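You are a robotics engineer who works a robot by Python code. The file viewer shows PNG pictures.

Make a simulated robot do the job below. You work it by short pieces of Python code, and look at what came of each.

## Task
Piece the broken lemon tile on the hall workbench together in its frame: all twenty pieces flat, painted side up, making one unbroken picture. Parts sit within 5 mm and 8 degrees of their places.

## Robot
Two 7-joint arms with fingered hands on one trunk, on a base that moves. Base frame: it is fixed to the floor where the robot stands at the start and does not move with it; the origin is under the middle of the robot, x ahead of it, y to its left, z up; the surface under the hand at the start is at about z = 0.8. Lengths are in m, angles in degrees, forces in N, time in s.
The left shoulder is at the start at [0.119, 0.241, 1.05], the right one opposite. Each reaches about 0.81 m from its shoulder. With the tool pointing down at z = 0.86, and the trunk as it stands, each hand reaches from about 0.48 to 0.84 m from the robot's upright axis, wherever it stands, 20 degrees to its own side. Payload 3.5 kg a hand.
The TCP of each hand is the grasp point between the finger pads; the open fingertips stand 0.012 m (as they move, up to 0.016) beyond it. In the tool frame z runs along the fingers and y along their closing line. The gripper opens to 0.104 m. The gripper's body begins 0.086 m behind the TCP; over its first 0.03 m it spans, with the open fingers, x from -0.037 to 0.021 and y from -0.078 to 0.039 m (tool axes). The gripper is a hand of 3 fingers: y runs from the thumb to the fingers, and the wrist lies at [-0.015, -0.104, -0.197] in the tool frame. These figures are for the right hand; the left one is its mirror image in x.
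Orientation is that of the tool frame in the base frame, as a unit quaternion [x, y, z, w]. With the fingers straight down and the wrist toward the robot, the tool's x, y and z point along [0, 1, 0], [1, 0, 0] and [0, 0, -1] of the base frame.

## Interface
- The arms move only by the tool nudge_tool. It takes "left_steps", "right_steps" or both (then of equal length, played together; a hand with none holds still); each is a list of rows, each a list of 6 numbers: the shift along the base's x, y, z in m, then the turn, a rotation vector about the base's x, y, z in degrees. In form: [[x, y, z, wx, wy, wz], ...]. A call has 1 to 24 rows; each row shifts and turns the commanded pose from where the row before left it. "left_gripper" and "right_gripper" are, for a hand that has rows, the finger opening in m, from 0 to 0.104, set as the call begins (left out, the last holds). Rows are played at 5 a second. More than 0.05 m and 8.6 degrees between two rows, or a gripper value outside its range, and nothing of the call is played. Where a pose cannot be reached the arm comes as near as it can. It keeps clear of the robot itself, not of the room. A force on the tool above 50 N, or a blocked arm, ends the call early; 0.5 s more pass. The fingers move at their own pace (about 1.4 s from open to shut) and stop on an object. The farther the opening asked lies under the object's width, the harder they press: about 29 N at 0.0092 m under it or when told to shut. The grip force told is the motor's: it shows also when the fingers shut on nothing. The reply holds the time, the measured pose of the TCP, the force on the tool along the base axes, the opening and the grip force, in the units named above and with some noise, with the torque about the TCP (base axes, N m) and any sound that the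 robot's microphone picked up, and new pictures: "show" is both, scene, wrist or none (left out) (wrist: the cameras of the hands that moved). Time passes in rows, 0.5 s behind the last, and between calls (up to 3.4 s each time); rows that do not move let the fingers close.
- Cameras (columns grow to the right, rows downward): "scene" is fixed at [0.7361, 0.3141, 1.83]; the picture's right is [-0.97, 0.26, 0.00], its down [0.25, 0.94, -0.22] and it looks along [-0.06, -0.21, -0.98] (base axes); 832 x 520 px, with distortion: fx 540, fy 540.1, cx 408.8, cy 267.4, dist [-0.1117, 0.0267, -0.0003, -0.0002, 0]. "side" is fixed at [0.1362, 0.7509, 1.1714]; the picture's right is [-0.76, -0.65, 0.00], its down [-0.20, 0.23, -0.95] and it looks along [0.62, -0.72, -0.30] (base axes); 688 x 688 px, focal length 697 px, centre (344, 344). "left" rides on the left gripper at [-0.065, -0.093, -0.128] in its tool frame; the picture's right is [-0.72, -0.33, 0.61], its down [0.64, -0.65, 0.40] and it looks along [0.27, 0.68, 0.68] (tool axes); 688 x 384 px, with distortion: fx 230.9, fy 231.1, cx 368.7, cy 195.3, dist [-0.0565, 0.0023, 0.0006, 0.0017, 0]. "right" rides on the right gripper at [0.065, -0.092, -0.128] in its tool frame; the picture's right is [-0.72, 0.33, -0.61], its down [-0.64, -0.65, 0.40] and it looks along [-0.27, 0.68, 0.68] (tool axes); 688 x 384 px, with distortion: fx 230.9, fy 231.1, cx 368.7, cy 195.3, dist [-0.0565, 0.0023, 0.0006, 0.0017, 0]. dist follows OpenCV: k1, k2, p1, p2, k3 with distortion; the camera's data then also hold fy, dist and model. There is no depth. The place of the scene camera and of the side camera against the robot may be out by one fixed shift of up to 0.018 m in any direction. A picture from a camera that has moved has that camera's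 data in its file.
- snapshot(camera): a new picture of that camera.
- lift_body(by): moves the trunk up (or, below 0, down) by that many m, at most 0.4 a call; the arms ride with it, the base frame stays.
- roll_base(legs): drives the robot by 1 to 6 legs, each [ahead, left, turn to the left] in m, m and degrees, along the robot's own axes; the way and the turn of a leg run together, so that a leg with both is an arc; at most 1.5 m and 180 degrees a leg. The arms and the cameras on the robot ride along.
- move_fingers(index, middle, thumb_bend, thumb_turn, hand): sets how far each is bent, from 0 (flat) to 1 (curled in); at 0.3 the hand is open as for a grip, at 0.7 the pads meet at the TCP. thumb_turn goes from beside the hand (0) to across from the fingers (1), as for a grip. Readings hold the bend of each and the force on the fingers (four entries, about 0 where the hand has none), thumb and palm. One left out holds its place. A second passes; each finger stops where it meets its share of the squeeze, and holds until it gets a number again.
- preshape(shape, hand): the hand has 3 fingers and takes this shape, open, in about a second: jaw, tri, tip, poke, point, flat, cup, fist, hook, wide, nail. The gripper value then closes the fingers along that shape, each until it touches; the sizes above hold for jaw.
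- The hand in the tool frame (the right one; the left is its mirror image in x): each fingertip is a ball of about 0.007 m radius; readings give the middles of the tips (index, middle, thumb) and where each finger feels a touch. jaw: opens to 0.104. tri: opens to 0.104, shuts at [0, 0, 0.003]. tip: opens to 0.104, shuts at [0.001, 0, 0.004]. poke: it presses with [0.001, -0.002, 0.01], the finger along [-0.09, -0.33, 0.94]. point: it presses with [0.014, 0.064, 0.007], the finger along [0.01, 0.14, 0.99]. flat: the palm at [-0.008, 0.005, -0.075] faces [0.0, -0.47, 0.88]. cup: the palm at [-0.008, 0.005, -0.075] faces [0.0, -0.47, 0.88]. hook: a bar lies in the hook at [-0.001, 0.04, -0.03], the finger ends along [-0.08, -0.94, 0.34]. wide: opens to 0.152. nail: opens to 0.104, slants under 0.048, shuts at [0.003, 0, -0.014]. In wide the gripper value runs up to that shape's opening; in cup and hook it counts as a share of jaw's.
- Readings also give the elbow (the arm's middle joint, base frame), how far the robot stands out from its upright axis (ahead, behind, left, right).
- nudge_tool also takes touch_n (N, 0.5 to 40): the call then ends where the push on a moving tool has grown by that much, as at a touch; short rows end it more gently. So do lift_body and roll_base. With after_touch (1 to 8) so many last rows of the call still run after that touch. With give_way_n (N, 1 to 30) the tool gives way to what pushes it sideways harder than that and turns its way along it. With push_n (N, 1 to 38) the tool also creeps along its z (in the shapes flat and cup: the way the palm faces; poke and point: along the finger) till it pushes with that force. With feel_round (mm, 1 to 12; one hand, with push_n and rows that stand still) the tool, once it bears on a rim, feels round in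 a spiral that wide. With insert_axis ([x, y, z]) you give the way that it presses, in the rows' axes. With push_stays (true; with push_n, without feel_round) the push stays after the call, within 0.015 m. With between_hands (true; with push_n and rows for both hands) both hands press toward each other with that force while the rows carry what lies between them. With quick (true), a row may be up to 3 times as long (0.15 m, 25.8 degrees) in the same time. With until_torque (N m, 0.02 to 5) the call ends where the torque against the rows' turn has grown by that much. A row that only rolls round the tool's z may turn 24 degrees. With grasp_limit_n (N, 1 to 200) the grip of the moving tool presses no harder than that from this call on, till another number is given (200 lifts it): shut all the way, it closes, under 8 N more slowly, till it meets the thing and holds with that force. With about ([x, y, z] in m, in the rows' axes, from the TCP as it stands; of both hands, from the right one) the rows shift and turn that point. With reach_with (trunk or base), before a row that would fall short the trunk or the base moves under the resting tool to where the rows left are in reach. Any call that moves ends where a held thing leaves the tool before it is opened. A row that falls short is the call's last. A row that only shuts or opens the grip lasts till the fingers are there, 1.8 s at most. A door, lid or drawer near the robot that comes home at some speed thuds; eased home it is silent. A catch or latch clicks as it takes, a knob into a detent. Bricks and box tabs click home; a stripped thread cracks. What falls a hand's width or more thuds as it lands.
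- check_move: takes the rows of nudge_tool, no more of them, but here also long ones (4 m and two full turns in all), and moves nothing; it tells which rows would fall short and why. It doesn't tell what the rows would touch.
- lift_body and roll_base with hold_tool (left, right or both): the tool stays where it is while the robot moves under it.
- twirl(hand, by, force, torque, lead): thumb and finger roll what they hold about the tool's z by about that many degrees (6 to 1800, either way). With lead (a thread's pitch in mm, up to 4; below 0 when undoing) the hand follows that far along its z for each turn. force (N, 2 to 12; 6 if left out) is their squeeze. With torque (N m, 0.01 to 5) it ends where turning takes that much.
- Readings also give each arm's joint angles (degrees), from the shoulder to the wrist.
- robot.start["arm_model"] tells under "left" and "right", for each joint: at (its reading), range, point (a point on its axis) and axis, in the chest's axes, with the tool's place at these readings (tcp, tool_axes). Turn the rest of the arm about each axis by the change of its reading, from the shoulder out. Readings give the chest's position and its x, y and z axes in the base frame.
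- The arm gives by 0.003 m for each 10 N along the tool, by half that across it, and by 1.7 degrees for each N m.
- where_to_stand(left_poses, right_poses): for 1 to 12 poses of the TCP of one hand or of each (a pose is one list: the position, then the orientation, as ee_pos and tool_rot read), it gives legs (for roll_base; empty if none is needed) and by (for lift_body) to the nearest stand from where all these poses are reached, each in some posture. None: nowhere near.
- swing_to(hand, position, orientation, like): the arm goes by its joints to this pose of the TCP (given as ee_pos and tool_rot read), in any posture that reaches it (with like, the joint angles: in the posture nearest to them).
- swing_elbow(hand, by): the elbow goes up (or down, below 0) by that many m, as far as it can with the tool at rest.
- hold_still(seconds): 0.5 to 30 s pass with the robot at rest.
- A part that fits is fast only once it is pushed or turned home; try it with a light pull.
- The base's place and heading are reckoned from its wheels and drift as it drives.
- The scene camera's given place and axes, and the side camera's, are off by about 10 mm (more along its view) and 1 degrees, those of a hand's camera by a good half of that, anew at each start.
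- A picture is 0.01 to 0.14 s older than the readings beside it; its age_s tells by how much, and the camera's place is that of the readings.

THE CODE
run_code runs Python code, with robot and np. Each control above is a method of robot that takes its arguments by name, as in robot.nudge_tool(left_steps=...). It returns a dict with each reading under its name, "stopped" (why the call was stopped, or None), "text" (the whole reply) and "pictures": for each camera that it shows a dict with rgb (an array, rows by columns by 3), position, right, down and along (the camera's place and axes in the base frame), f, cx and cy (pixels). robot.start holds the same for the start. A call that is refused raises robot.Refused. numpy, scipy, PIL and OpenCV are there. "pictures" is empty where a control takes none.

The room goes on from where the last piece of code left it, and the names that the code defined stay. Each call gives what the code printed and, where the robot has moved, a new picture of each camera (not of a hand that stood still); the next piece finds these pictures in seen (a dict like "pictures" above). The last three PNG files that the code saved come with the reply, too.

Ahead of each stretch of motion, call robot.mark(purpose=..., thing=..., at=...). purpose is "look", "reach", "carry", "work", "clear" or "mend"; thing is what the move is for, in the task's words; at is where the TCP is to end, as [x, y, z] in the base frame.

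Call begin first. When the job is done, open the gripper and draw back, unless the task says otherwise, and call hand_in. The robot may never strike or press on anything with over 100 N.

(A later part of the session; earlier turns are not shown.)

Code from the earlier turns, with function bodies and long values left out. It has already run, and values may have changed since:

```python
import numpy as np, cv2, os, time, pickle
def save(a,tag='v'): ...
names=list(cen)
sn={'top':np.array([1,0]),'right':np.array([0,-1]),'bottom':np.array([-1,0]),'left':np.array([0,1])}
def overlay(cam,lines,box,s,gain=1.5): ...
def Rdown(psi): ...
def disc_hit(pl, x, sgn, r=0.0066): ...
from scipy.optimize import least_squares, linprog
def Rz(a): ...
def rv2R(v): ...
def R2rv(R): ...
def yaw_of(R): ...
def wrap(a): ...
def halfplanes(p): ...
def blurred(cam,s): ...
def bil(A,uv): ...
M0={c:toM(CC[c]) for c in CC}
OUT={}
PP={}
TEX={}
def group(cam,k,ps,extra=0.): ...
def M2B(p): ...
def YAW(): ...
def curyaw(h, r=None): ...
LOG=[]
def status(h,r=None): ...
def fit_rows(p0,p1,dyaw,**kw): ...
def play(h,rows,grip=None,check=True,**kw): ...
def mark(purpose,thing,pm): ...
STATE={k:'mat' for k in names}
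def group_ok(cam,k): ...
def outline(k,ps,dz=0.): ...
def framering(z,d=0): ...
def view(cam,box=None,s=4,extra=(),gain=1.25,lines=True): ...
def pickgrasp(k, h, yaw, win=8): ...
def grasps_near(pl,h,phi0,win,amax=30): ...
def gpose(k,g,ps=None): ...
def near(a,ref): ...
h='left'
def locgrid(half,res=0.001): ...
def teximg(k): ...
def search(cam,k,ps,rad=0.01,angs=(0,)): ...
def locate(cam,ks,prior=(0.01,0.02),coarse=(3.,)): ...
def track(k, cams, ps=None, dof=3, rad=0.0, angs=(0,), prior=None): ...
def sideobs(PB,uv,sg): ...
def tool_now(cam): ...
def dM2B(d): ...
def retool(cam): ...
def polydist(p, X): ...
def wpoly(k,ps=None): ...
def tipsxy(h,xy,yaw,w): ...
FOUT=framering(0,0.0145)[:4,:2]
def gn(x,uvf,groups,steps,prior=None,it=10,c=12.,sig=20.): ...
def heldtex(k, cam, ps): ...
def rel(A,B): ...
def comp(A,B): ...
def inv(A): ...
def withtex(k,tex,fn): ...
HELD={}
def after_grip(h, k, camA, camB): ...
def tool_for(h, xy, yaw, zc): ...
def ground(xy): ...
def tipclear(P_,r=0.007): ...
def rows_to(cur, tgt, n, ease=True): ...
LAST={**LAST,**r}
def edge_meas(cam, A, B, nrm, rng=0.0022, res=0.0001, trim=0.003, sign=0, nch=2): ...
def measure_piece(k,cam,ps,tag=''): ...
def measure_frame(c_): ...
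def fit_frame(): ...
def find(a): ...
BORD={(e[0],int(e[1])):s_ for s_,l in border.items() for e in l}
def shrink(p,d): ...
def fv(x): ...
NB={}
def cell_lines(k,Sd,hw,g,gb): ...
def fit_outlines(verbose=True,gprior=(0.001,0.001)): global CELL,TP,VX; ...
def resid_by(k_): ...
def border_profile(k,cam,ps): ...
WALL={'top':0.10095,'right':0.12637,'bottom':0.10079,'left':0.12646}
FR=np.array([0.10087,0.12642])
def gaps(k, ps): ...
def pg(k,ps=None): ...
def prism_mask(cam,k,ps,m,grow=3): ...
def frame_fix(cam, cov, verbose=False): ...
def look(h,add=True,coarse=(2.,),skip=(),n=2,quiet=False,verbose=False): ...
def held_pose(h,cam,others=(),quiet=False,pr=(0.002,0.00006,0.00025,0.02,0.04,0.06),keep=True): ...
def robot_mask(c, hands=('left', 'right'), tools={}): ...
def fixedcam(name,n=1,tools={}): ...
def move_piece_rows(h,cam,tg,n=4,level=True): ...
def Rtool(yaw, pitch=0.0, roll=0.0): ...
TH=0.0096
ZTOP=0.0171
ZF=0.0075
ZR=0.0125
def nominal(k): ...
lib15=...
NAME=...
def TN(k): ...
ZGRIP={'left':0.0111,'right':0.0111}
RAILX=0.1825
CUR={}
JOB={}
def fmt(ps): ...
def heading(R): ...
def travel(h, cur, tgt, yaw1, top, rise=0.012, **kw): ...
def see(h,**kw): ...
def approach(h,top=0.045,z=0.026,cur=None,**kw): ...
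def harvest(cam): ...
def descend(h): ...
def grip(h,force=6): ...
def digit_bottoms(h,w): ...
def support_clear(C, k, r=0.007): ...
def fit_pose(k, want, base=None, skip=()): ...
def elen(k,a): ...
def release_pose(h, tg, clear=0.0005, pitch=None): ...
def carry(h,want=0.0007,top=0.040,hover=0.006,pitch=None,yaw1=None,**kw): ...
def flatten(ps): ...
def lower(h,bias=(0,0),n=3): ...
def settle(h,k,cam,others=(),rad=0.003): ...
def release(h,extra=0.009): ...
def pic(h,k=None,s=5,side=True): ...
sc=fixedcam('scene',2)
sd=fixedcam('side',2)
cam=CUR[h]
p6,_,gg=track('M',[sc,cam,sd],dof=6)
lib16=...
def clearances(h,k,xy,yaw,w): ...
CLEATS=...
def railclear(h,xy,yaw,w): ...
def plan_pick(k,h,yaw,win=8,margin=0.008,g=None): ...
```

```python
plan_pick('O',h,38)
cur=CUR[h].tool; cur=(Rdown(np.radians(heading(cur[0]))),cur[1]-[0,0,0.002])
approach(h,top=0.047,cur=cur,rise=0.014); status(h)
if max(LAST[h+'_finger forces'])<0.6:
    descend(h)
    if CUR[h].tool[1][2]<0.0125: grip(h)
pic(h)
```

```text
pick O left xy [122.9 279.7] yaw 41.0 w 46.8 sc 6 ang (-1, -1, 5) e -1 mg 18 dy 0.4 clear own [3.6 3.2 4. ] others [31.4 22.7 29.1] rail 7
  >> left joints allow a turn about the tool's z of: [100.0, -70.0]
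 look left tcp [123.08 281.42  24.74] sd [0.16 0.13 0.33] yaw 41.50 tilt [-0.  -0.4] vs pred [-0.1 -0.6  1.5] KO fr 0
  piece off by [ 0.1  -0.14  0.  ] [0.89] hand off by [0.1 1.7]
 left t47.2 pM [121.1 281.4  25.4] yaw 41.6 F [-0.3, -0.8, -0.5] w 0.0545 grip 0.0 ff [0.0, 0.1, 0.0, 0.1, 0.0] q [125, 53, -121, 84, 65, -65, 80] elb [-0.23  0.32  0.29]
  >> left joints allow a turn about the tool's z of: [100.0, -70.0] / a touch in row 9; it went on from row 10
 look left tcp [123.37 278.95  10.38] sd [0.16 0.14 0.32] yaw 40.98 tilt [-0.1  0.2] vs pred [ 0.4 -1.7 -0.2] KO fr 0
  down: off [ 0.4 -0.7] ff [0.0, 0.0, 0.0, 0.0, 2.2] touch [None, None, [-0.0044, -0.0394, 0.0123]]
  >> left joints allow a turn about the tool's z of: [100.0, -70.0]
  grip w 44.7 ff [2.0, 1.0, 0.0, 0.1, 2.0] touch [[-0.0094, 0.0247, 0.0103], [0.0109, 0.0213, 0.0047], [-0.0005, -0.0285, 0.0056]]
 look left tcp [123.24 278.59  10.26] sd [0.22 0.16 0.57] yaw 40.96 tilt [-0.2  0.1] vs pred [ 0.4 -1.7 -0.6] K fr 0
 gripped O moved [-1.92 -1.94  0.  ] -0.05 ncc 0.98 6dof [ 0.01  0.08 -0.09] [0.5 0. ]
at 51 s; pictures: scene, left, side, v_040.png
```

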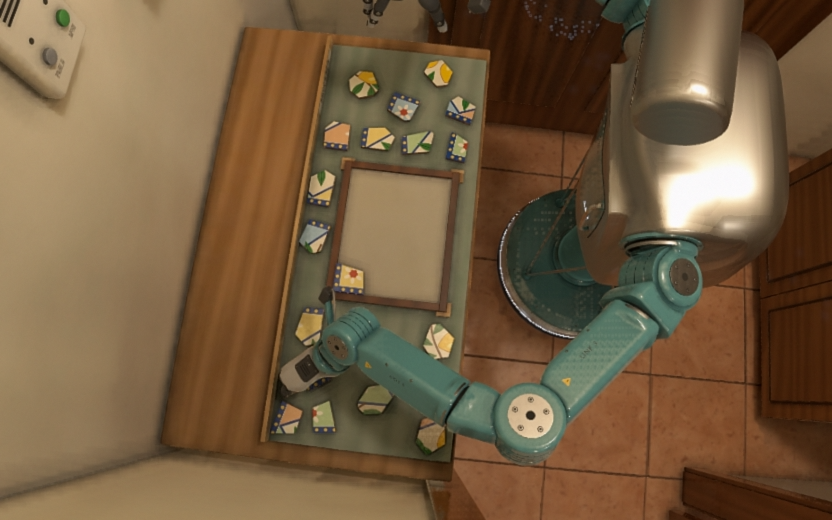

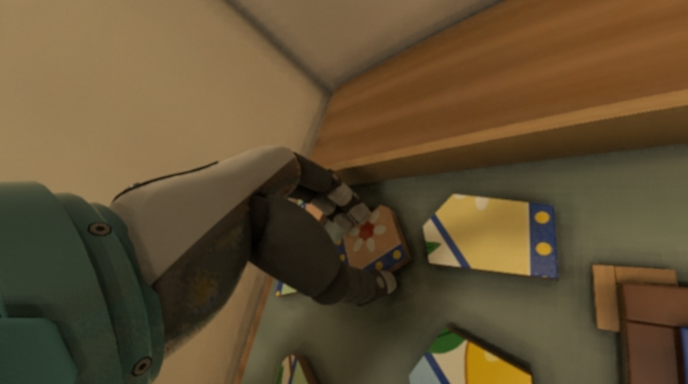

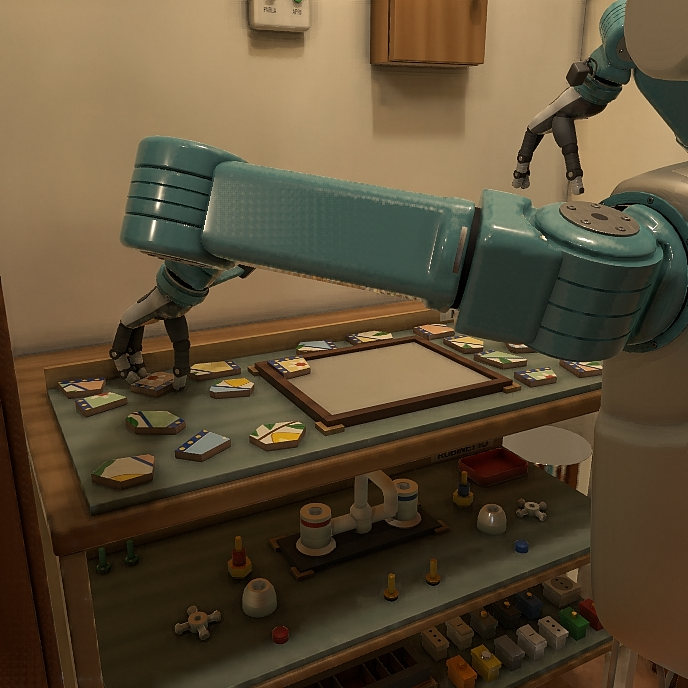

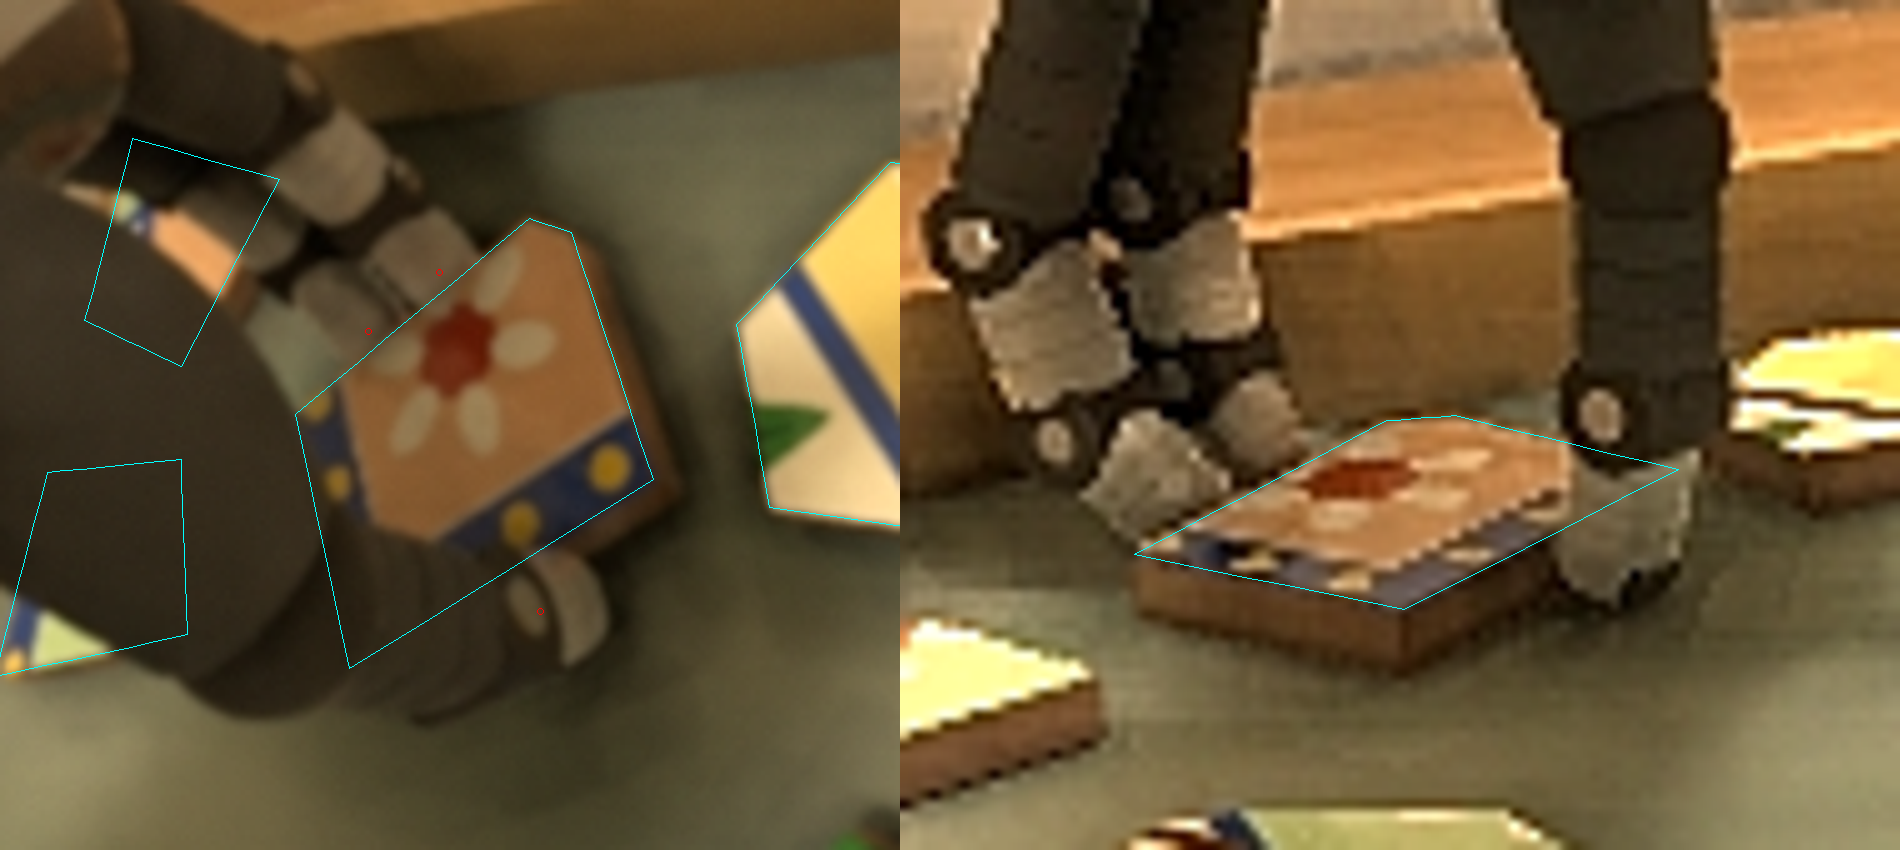

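```python
status(h)
mark('carry',TN('O'),np.r_[nominal('O')[1][:2],0.025])
r=play(h,[[0,0,0.001,0,0,0],[0,0,0.002,0,0,0],[0,0,0.003,0,0,0]],check=False); status(h); print(r['left_fingertips'],r.get('left_touch'))
cam=see(h,add=False); held_pose(h,cam,keep=False); held_pose(h,cam,pr=(0.003,0.003,0.003,0.06,0.06,0.06),keep=False)
sd=fixedcam('side',2,{h:cam.tool}); held_pose(h,cam,[sd],pr=(0.003,0.003,0.003,0.06,0.06,0.06))
pic(h)
```

```text
left t50.8 pM [121.8 278.4  10.8] yaw 40.9 F [-0.4, 0.4, 1.2] w 0.0447 grip 4.9 ff [2.0, 1.0, 0.0, 0.1, 2.0] q [123, 52, -121, 84, 64, -63, 82] elb [-0.22  0.32  0.28]
  >> left joints allow a turn about the tool's z of: [100.0, -70.0]
 left t51.9 pM [121.1 279.6  15.9] yaw 41.0 F [-0.3, 0.0, 0.2] w 0.0439 grip 5.8 ff [3.6, 1.9, 0.0, 0.0, 5.5] q [124, 53, -121, 84, 64, -64, 81] elb [-0.22  0.32  0.28]
[[-0.0057, 0.0274, 0.004], [0.0107, 0.0272, 0.0039], [0.0004, -0.0316, 0.0026]] [[-0.0063, 0.0225, 0.0038], [0.0114, 0.0224, 0.0032], [-0.0001, -0.0253, 0.0042]]
 look left tcp [123.02 279.45  14.61] sd [0.22 0.15 0.58] yaw 40.99 tilt [-0.1  0.1] vs pred [-1.  -0.1  0.1] K fr 0
 held O xyz [120.51 279.55  13.7 ] yaw -53.73 tilt [-1.1  2. ] slip [-0.08  0.03 -0.35] [ 0.58 -2.19 -0.25] ncc [0.98]
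 held O xyz [120.82 280.02  13.77] yaw -54.18 tilt [0.1 0.4] slip [ 0.07  0.57 -0.42] [ 0.51 -0.25  0.2 ] ncc [0.99]
 held O xyz [120.86 280.    14.06] yaw -54.40 tilt [0.4 0.4] slip [ 0.03  0.59 -0.71] [ 0.7  -0.05  0.42] ncc [0.98, 0.83]
at 52 s; pictures: scene, left, side, v_041.png
```

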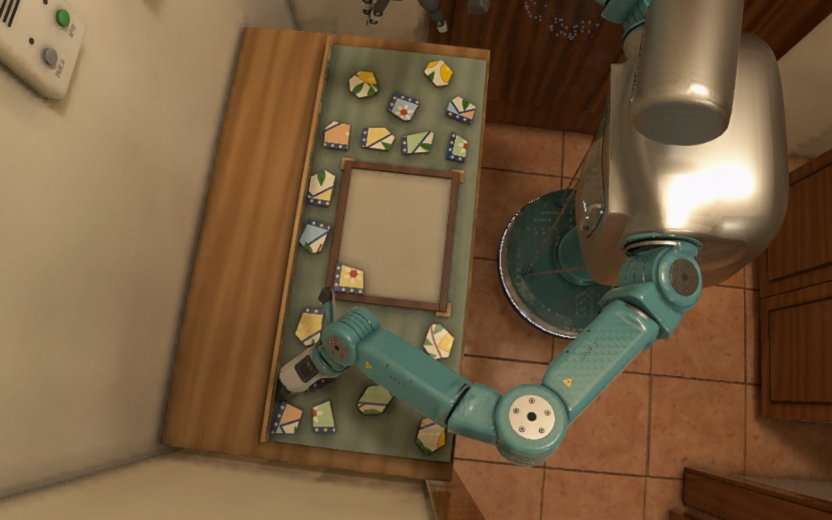

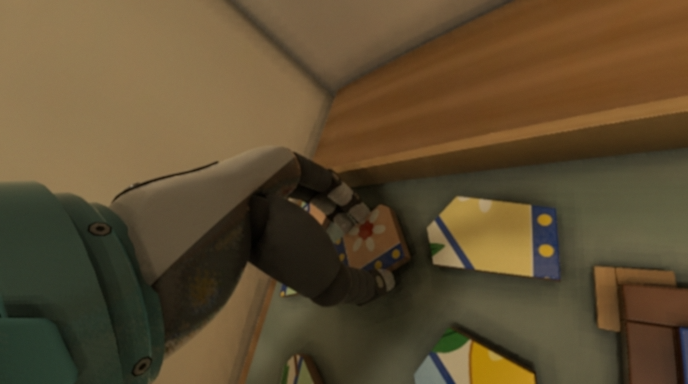

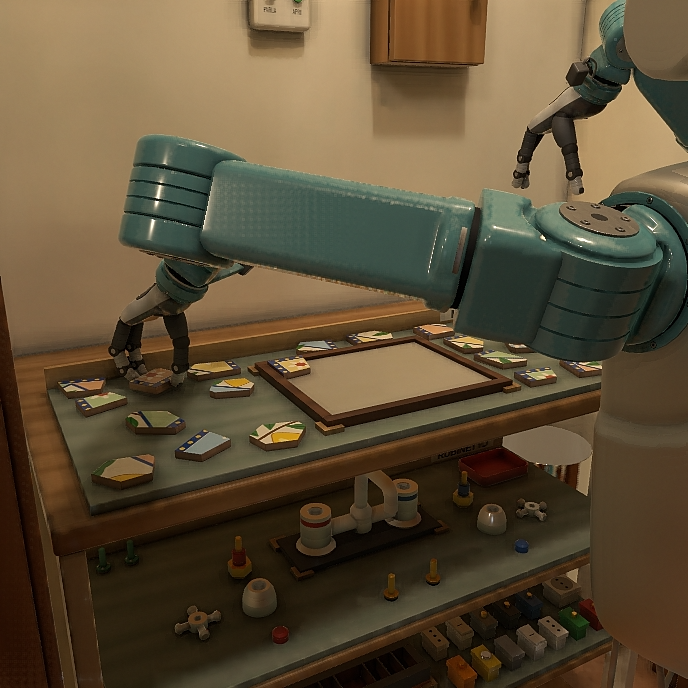

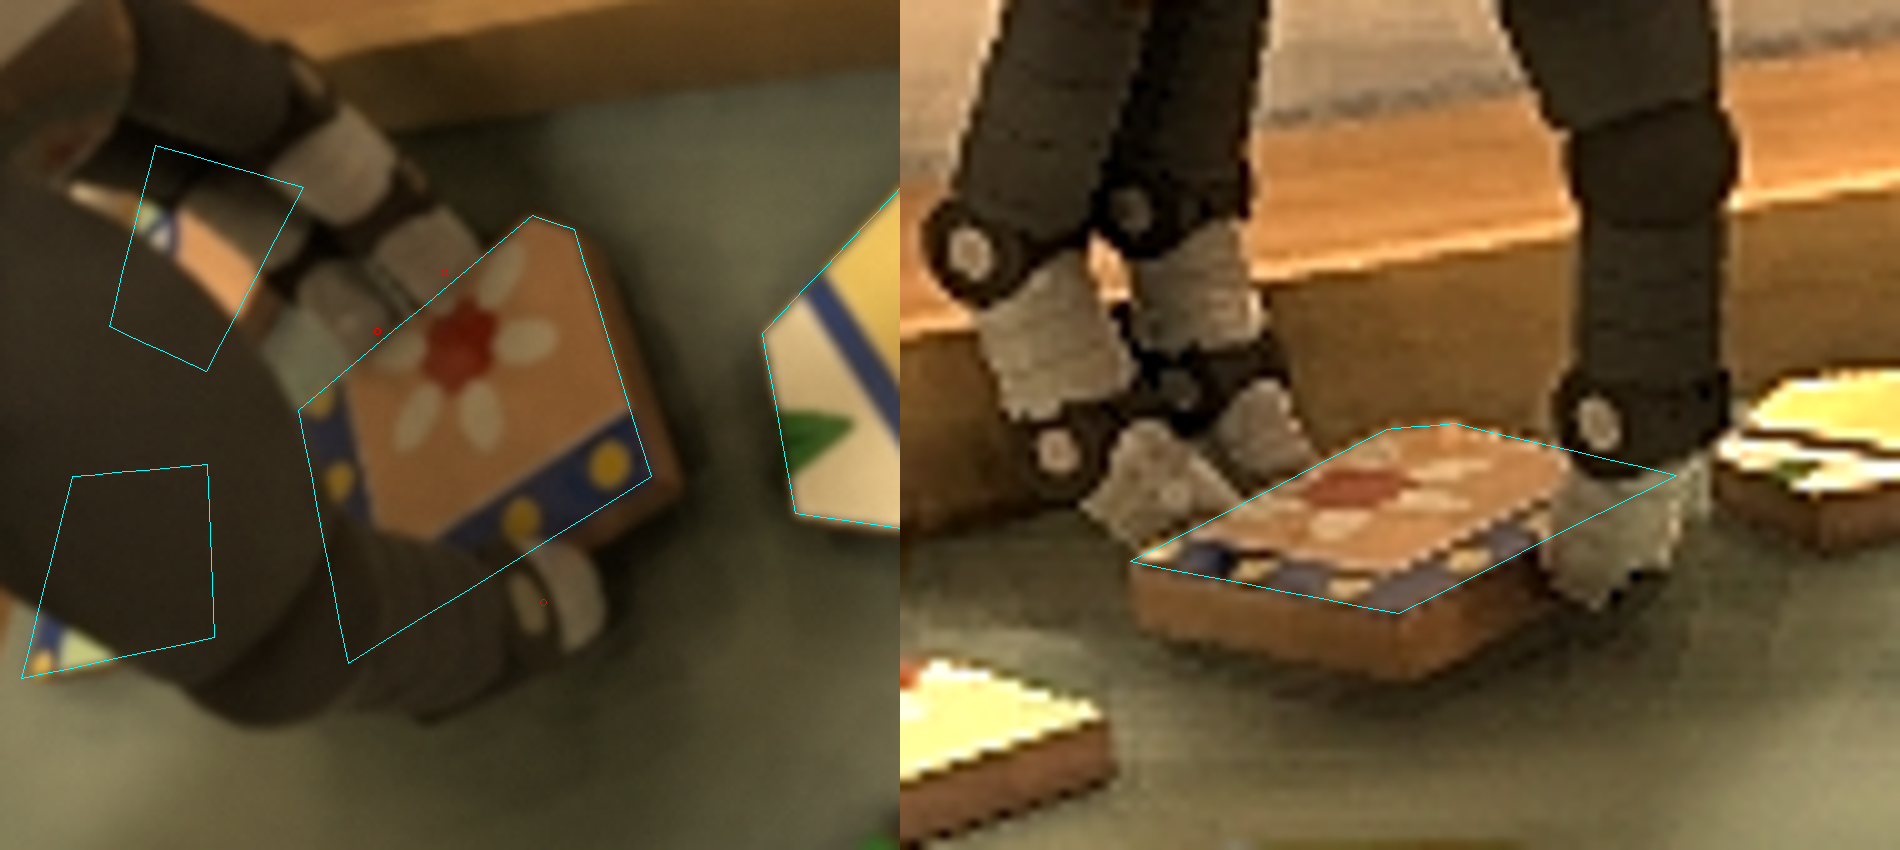

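```python
lib17=r'''
def rebase(h,cam):
    H=HELD[h]; H['T0']=H['T']; H['tex']=heldtex(H['k'],cam,PP[H['k']])
def grip(h,force=6,lift=(0.001,0.002,0.003)):
    J=JOB[h]; k=J['k']; camA=CUR[h]; tex=heldtex(k,camA,PP[k]); T=rel(camA.tool,PP[k])
    mark('carry',TN(k),np.r_[nominal(k)[1][:2],0.026])
    r=play(h,[[0]*6]*3+[[0,0,z,0,0,0] for z in lift],grip=0.0,grasp_limit_n=force,check=False); J['wg']=r[h+'_gripper_width']
    print('  grip w %.1f'%(J['wg']*1e3),'ff',r[h+'_finger forces'][:5],'touch',r.get(h+'_touch'))
    HELD[h]=dict(k=k,tex=tex,T=T,T0=T); STATE[k]='held'; cam=see(h,add=False)
    s,ps=withtex(k,tex,lambda:search(cam,k,comp(cam.tool,T),0.006,(-8,-4,0,4,8))); HELD[h]['T']=rel(cam.tool,ps)
    sd=fixedcam('side',1,{h:cam.tool}); oth=[sd] if (group(sd,k,ps) and k not in 'IJ') else []
    held_pose(h,cam,pr=(0.003,0.002,0.0008,0.06,0.06,0.1))
    if oth: held_pose(h,cam,oth,pr=(0.003,0.002,0.0008,0.06,0.06,0.1),keep=False)
    print('  piece in tool',(HELD[h]['T'][1]*1e3).round(1)); rebase(h,cam); return cam
'''
open('lib17.py','w').write(lib17); exec(lib17)
rebase(h,CUR[h]); JOB[h]['wg']=0.0439
carry(h); status(h); pic(h)
```

```text
gaps O {'right': [0.7, 0.7], 'bottom': [0.7, 0.7]}
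  release at xyz [ -70.33 -101.7    24.04] yaw 0.08 tilt [-0.1  1.4] pitch -1.4 digit clearance [4.6 4.7 0.5] end yaw 95
  >> left joints allow a turn about the tool's z of: [150.0, -20.0]
  w 43.5 ff [3.9, 2.0, 0.1, 0.1, 5.8] touch [[-0.0062, 0.0215, 0.0042], [0.0114, 0.0221, 0.0029], [0.0002, -0.0259, 0.0029]]
 look left tcp [-70.6  -99.58  33.01] sd [0.17 0.11 0.36] yaw 95.20 tilt [-0.  -0.6] vs pred [-1.5 -0.4  1.1] FIJML fr 13
 held O xyz [ -71.83 -100.97   32.4 ] yaw -0.12 tilt [-0.4  1.3] slip [-0.47 -0.    0.06] [ 0.14 -0.19 -0.07] ncc [0.87]
  gaps O {'right': [1.22, 1.42], 'bottom': [-0.85, -0.69]}
 left t55.2 pM [ -70.5 -100.    32.7] yaw 95.3 F [-0.1, -0.4, -1.2] w 0.0435 grip 5.4 ff [3.9, 2.0, 0.1, 0.1, 5.8] q [137, -8, -125, 90, 122, -92, 172] elb [-0.16  0.03  0.38]
at 55 s; pictures: scene, left, side, v_042.png
```

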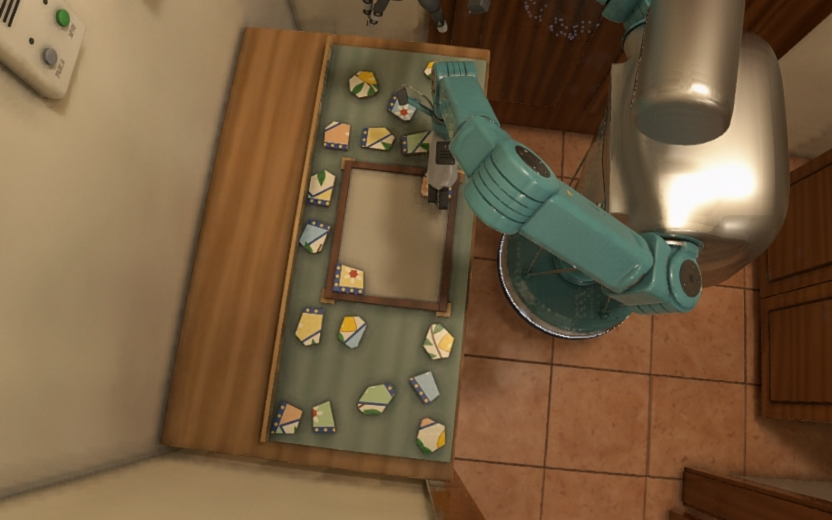

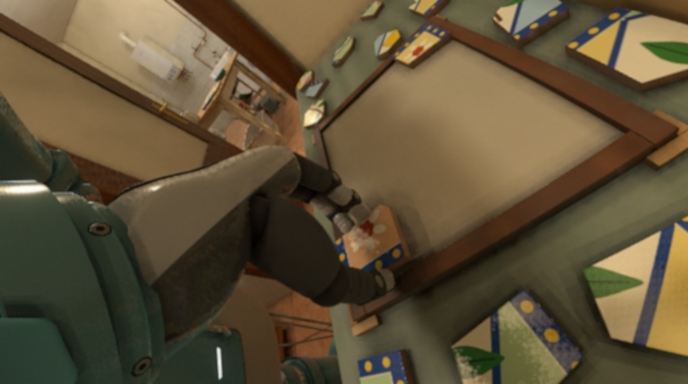

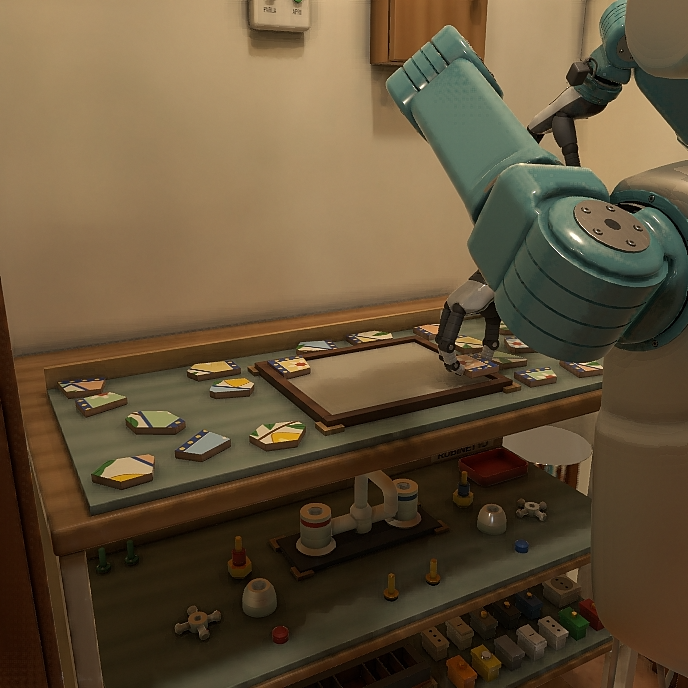

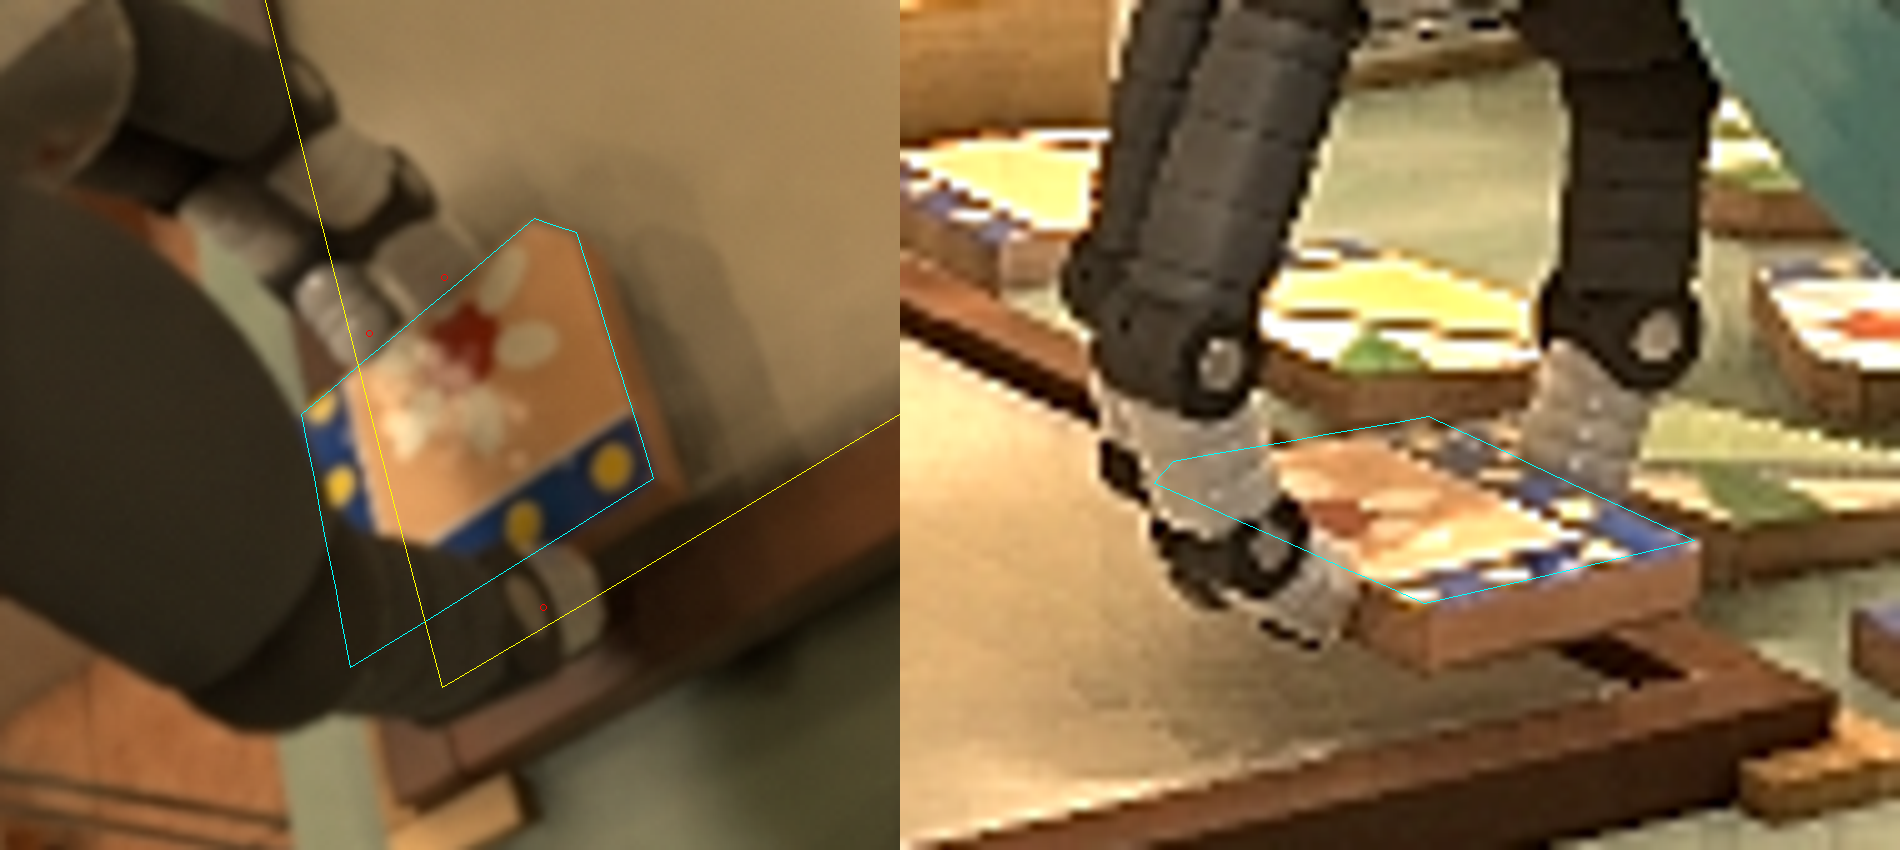

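```python
def frame_shift(sc,verbose=True):
    # outer rim edges now against the start picture of the same camera
    ref=M0[sc.name]; A_=[];b_=[]
    for side,nn in sn.items():
        nrm=np.r_[nn,0.]; t=np.array([-nn[1],nn[0],0.]); hw=(FR[0] if nn[0] else FR[1])+0.0145; hl=FR[1] if nn[0] else FR[0]
        for s0 in np.arange(-hl+0.012,hl-0.035,0.025):
            A=nrm*hw+t*s0+[0,0,ZR]; B=A+t*0.027
            m0=edge_meas(ref,A,B,nrm,rng=0.003,nch=1,trim=0.001); m1=edge_meas(sc,A,B,nrm,rng=0.003,nch=1,trim=0.001)
            if m0 and m1 and m1[0]['n']==m0[0]['n']:
                c=(A+B)/2; A_.append([nn[0],nn[1],c[0]*nn[1]-c[1]*nn[0]]); b_.append(m1[0]['off']-m0[0]['off'])
    A_=np.array(A_);b_=np.array(b_); o=least_squares(lambda x:np.r_[(A_@x-b_)/0.0001,x/[0.003,0.003,0.02]],np.zeros(3),loss='cauchy',x_scale=1e-3)
    if verbose: print(' frame shift',(o.x[:2]*1e3).round(2),'rot %.2f'%np.degrees(o.x[2]),len(b_),'med res',np.median(np.abs(A_@o.x-b_)).round(5))
    return o.x
sc=fixedcam('scene',3); frame_shift(sc)
cam=look(h,n=3,add=False,verbose=True)
sd=fixedcam('side',2,{h:cam.tool}); held_pose(h,cam,[sd],pr=(0.003,0.003,0.003,0.06,0.06,0.06),keep=False)
```

```text
frame shift [0.39 0.21] rot -0.06 27 med res 0.0003
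  frame offs [('t', np.float64(-0.36)), ('t', np.float64(-0.28)), ('t', np.float64(-0.22)), ('t', np.float64(-0.23)), ('t', np.float64(-0.2)), ('t', np.float64(-0.12)), ('t', np.float64(-0.07)), ('t', np.float64(-0.05)), ('r', np.float64(0.11)), ('r', np.float64(0.21)), ('r', np.float64(0.2)), ('b', np.float64(-0.53)), ('b', np.float64(-0.32))] -> [-0.26 -0.19 -0.14 -0.15 -0.13 -0.07 -0.03 -0.02 -0.04  0.08  0.09 -0.32
 -0.11]
 look left tcp [-70.6  -99.58  32.98] sd [0.17 0.11 0.36] yaw 95.21 tilt [-0.  -0.6] vs pred [-1.5 -0.4  1.1] FIJML fr 13
 held O xyz [ -72.38 -100.93   31.74] yaw 0.79 tilt [-0.6  0.8] slip [0.06 0.1  0.7 ] [-0.36 -0.35 -0.97] ncc [0.88, 0.75]
at 55 s; pictures: none, as the robot has not moved
```

```python
lib18=r'''
WALL0={'top':0.1012,'right':0.12640,'bottom':0.10085,'left':0.12646}; FSH=np.zeros(3)
def set_frame(x):
    global FSH
    FSH=np.array(x)
    for s_,nn in sn.items(): WALL[s_]=WALL0[s_]+nn@FSH[:2]
def heldtex(k,cam,ps):
    a=np.arange(-0.048,0.048,0.001); X=np.stack(np.meshgrid(a,a,indexing='ij'),-1).reshape(-1,2)
    n,d=halfplanes(OUT[k]); c=ps[0].T@(cam.p-ps[1]); wall=TH*(n@c[:2]-d)/c[2]
    lim=np.where(wall>0.0035,np.minimum(wall-0.0015,0.003),-0.0015)
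    X=X[((X@n.T-d)<lim).all(1)]; X=np.c_[X,np.zeros(len(X))]; uv=cam.proj(X@ps[0].T+ps[1]); H,W=cam.rgb.shape[:2]
    m=cv2.dilate(cam.mask,np.ones((3,3),np.uint8)); ok=m[np.clip(np.round(uv[:,1]).astype(int),0,H-1),np.clip(np.round(uv[:,0]).astype(int),0,W-1)]==0
    return dict(X=X[ok],ref=bil(blurred(cam,0.75),uv[ok])[:,:3],own=True)
_group=group
def group(cam,k,ps,extra=0.):
    g=_group(cam,k,ps,extra)
    if g and TEX[k].get('own') and cam.name in('left','right'): g['A']=blurred(cam,0.75)
    return g
def teximg(k):
    X=TEX[k]['X']; im=np.zeros((91,91,3),np.float32); m=np.zeros((91,91),np.float32)
    ij=np.clip(np.round(X[:,:2]/0.001).astype(int)+45,0,90); im[ij[:,0],ij[:,1]]=TEX[k]['ref']; m[ij[:,0],ij[:,1]]=1
    return im,m
'''
open('lib18.py','w').write(lib18); exec(lib18)
set_frame([0.0004,0.0001,0]); JOB[h]['want']=0.001
lower(h); status(h); pic(h)
```

```text
>> left joints allow a turn about the tool's z of: [150.0, -20.0]
  lower [ 1.9 -1.  -8.4] [-0.1  0.4  0.2] F [-0.3, -0.3, 0.0] ff [3.6, 1.9, 0.0, 0.0, 5.9]
 look left tcp [-68.19 -99.81  23.69] sd [0.17 0.13 0.43] yaw 95.20 tilt [-0.4 -1.2] vs pred [-2.2 -0.1  0.4] FIJML fr 12
 held O xyz [ -69.59 -101.23   23.07] yaw -0.06 tilt [0.4 1.9] slip [-0.31 -0.01  0.1 ] [ 0.11  0.31 -0.13] ncc [0.87]
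  gaps O {'right': [0.87, 1.01], 'bottom': [1.01, 1.12]}
  tool err [ 0.28 -0.01 -0.9 ]
 left t56.4 pM [ -67.2 -100.7   23.6] yaw 95.3 F [-0.3, -0.3, 0.0] w 0.0437 grip 6.0 ff [3.6, 1.9, 0.0, 0.0, 5.9] q [136, -7, -126, 89, 122, -91, 172] elb [-0.15  0.03  0.37]
at 56 s; pictures: scene, left, side, v_043.png
```

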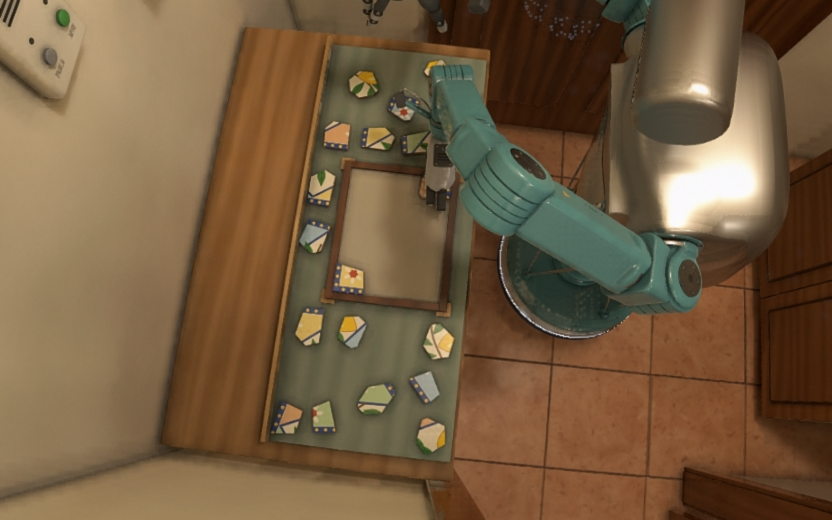

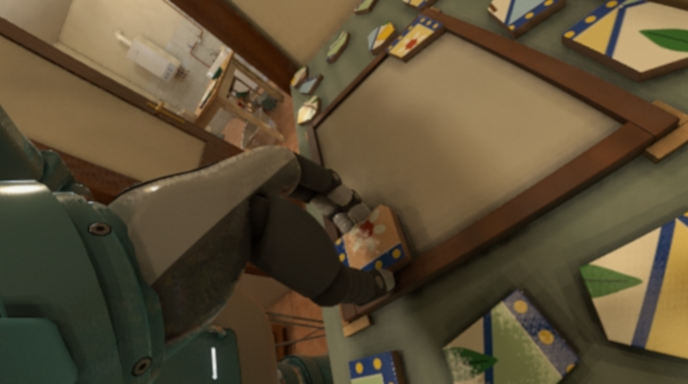

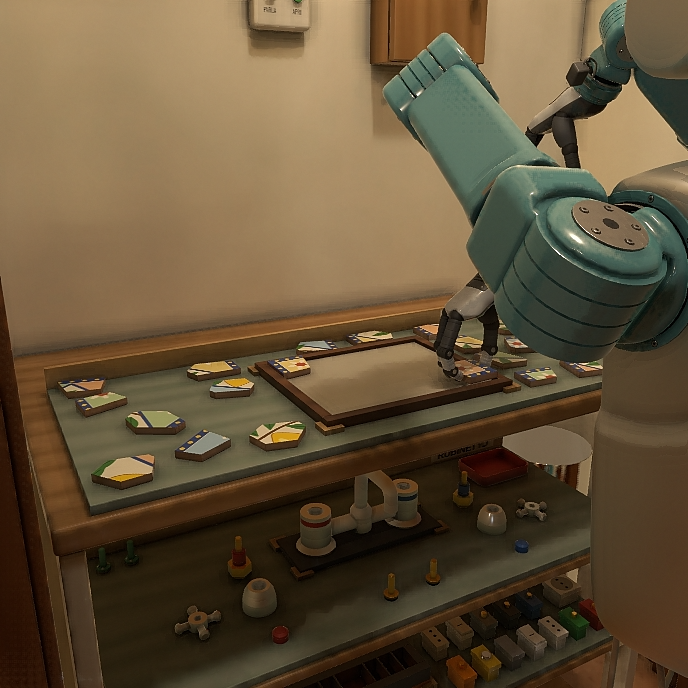

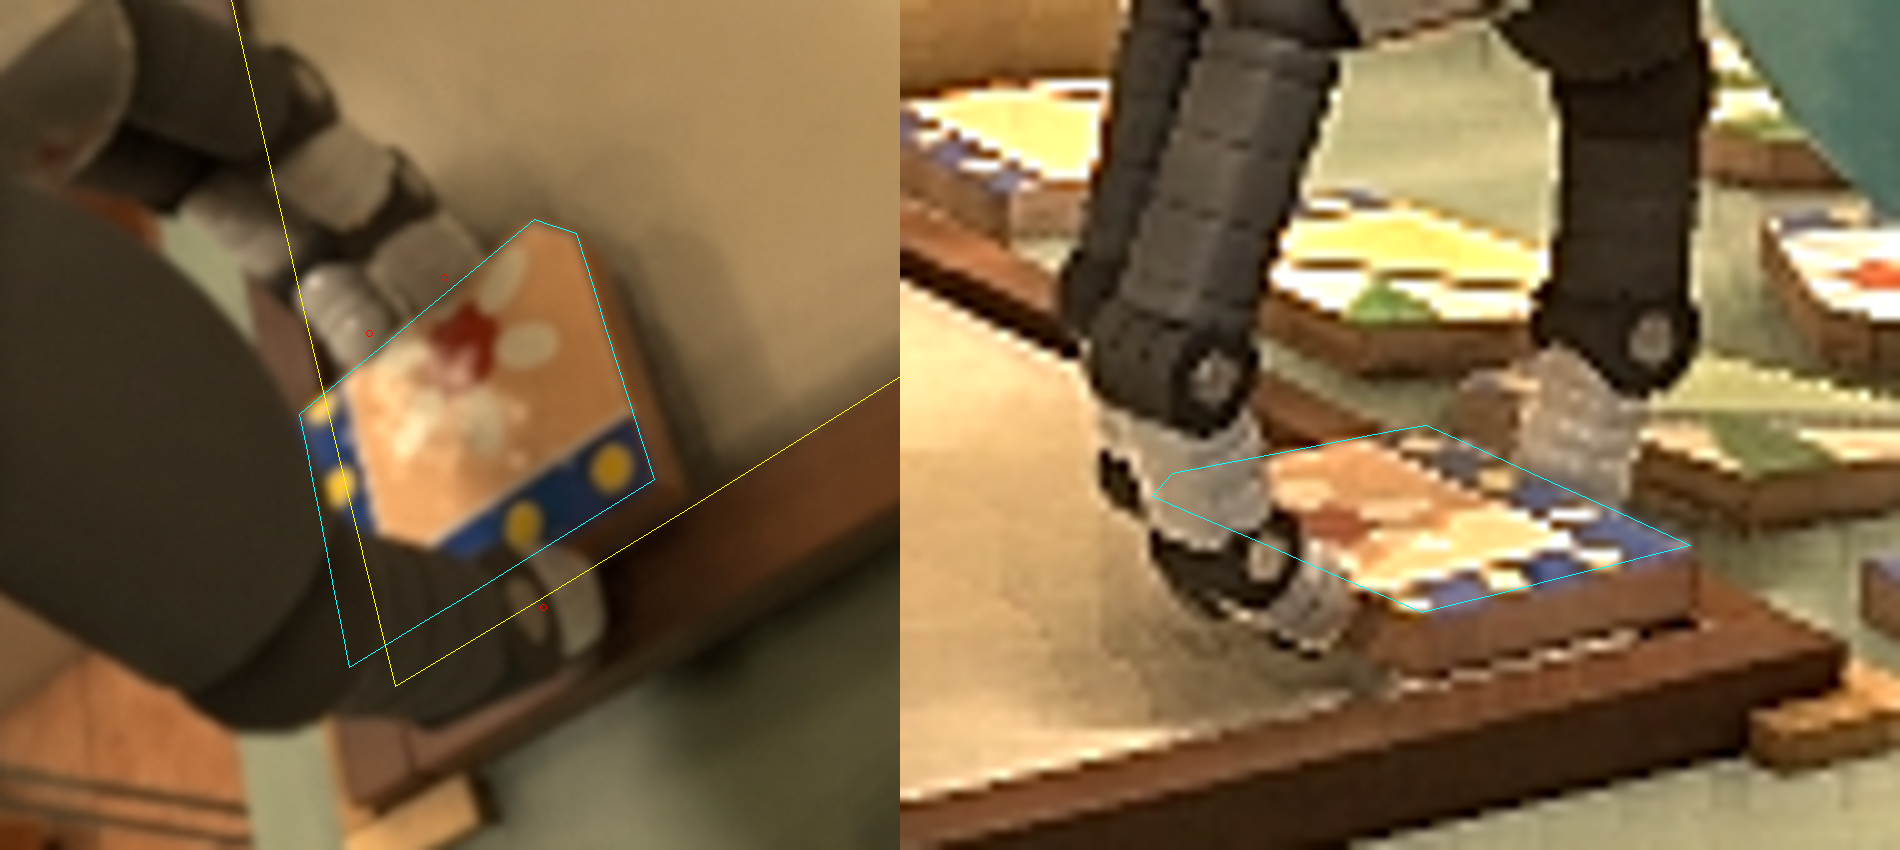

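```python
lib19=r'''
def push_plan(h,D=None,over=0.001,side=None,drop=0.,skip=()):
    J=JOB[h]; k=J['k']; cam=CUR[h]; Rt,pt=cam.tool
    if D is None: D=(fit_pose(k,0.0,base=PP[k],skip=skip)[1]-PP[k][1])[:2]
    D=np.array(D,float); f=Rt[:2,1]/np.linalg.norm(Rt[:2,1]); l=np.array([-f[1],f[0]])
    side=side or ('thumb' if J['cl'][2]>J['cl'][:2].min() else 'fingers'); tips=pt+np.array(LAST[h+'_fingertips'])@Rt.T
    pl=wpoly(k); q=np.c_[pl@l,pl@f]; cs=[]
    for i in ([2] if side=='thumb' else [0,1]):
        up=max(tips[i,2]-drop-0.0005-ZTOP,0); r=(0.0063 if i==2 else 0.0053)-(0.007-np.sqrt(max(0.007**2-up**2,1e-6)))
        y,a,_=disc_hit(q,tips[i,:2]@l,-1 if i==2 else 1,r); cs.append((y-tips[i,:2]@f)*(1 if i==2 else -1))
    u=f if side=='thumb' else -f; c=min(cs); Dn=np.linalg.norm(D)
    lat=D-u*(D@u); ln=np.linalg.norm(lat)
    mv=u*(max(D@u,0)+over)+(lat/ln*(ln+0.0007) if ln>0.00025 else 0)
    print('  push with',side,'gap to it',(np.array(cs)*1e3).round(1),'tip z',(tips[:,2]*1e3).round(1),'need',(D*1e3).round(2),'move',(mv*1e3).round(1))
    return u,c,mv
def push(h,D=None,over=0.001,side=None,drop=0.,skip=(),rise=0.016,back=0.0045):
    J=JOB[h]; k=J['k']; u,c,mv=push_plan(h,D,over,side,drop,skip); R=lambda v,z=0.:np.r_[dM2B(np.r_[v,z]),0,0,0]
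    rows=[R(u*(c-0.0005)*0.55,0.0003-drop),R(u*(c-0.0005)*0.45)]+[R((mv+u*0.0005)/3)]*3+[R([0,0])]
    mark('work',TN(k),CUR[h].tool[1]+np.r_[u*c+mv,0])
    tail=[R(-u*back*0.6),R(-u*back*0.4),R([0,0],rise*0.3),R([0,0],rise*0.7)]
    r=play(h,rows+tail,check=False,touch_n=7,after_touch=4)
    PP[k]=fit_pose(k,0.0002,base=PP[k],skip=skip) if D is None else (PP[k][0],PP[k][1]+np.r_[D,0])
    cam=see(h,n=3,add=False); settle(h,k,cam); print('  ff',r[h+'_finger forces'][:5]); return cam
def survey(ks=None,verbose=True,n=2,frame=True):
    # placed pieces and the frame in all cameras that see them
    tools={h:CUR[h].tool for h in CUR}; sc=fixedcam('scene',n,tools); out=[]
    if frame: set_frame(frame_shift(sc,verbose))
    for k in ks or [k for k in names if STATE[k] in('set','loose')]:
        g=group(sc,k,PP[k])
        if g and g['w0'].mean()>0.6:
            ps,cov,gg=track(k,[sc],rad=0.003)
            if gg and gg[0]['ncc']>0.85:
                d=(ps[1]-PP[k][1])[:2]*1e3; a=np.degrees(wrap(yaw_of(ps[0])-yaw_of(PP[k][0]))); PP[k]=ps; out.append('%s(%.2f %.2f %.2f|%.2f)'%(k,d[0],d[1],a,gg[0]['ncc']))
            else: out.append('%s?%.2f'%(k,gg[0]['ncc'] if gg else 0))
    if verbose: print(' survey',' '.join(out))
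    return sc
'''
open('lib19.py','w').write(lib19); exec(lib19)
release(h); push_plan(h); pic(h)
```

```text
>> left joints allow a turn about the tool's z of: [150.0, -20.0]
 look left tcp [ -68.14 -100.14   23.63] sd [0.17 0.13 0.41] yaw 95.20 tilt [-0.4 -1.1] vs pred [-2.1 -0.2  0.4] FIJML fr 12
  lies O xyz [ -69.92 -101.27   17.1 ] yaw -0.14 tilt [0. 0.] ncc [0.8] | free xyz [ -70.03 -101.19   17.15] yaw 0.07 tilt [1.4 0.1] [0.81]
  gaps O {'right': [0.96, 1.18], 'bottom': [0.67, 0.85]}
  drift [-0.3   0.12  0.  ] ff [0.0, 0.0, 0.0, 0.0, 0.0]
  push with fingers gap to it [5.3 4.8] tip z [19.  18.7 21.3] need [-0.77 -1.06] move [-1.4 -2.1]
at 58 s; pictures: scene, left, side, v_044.png
```

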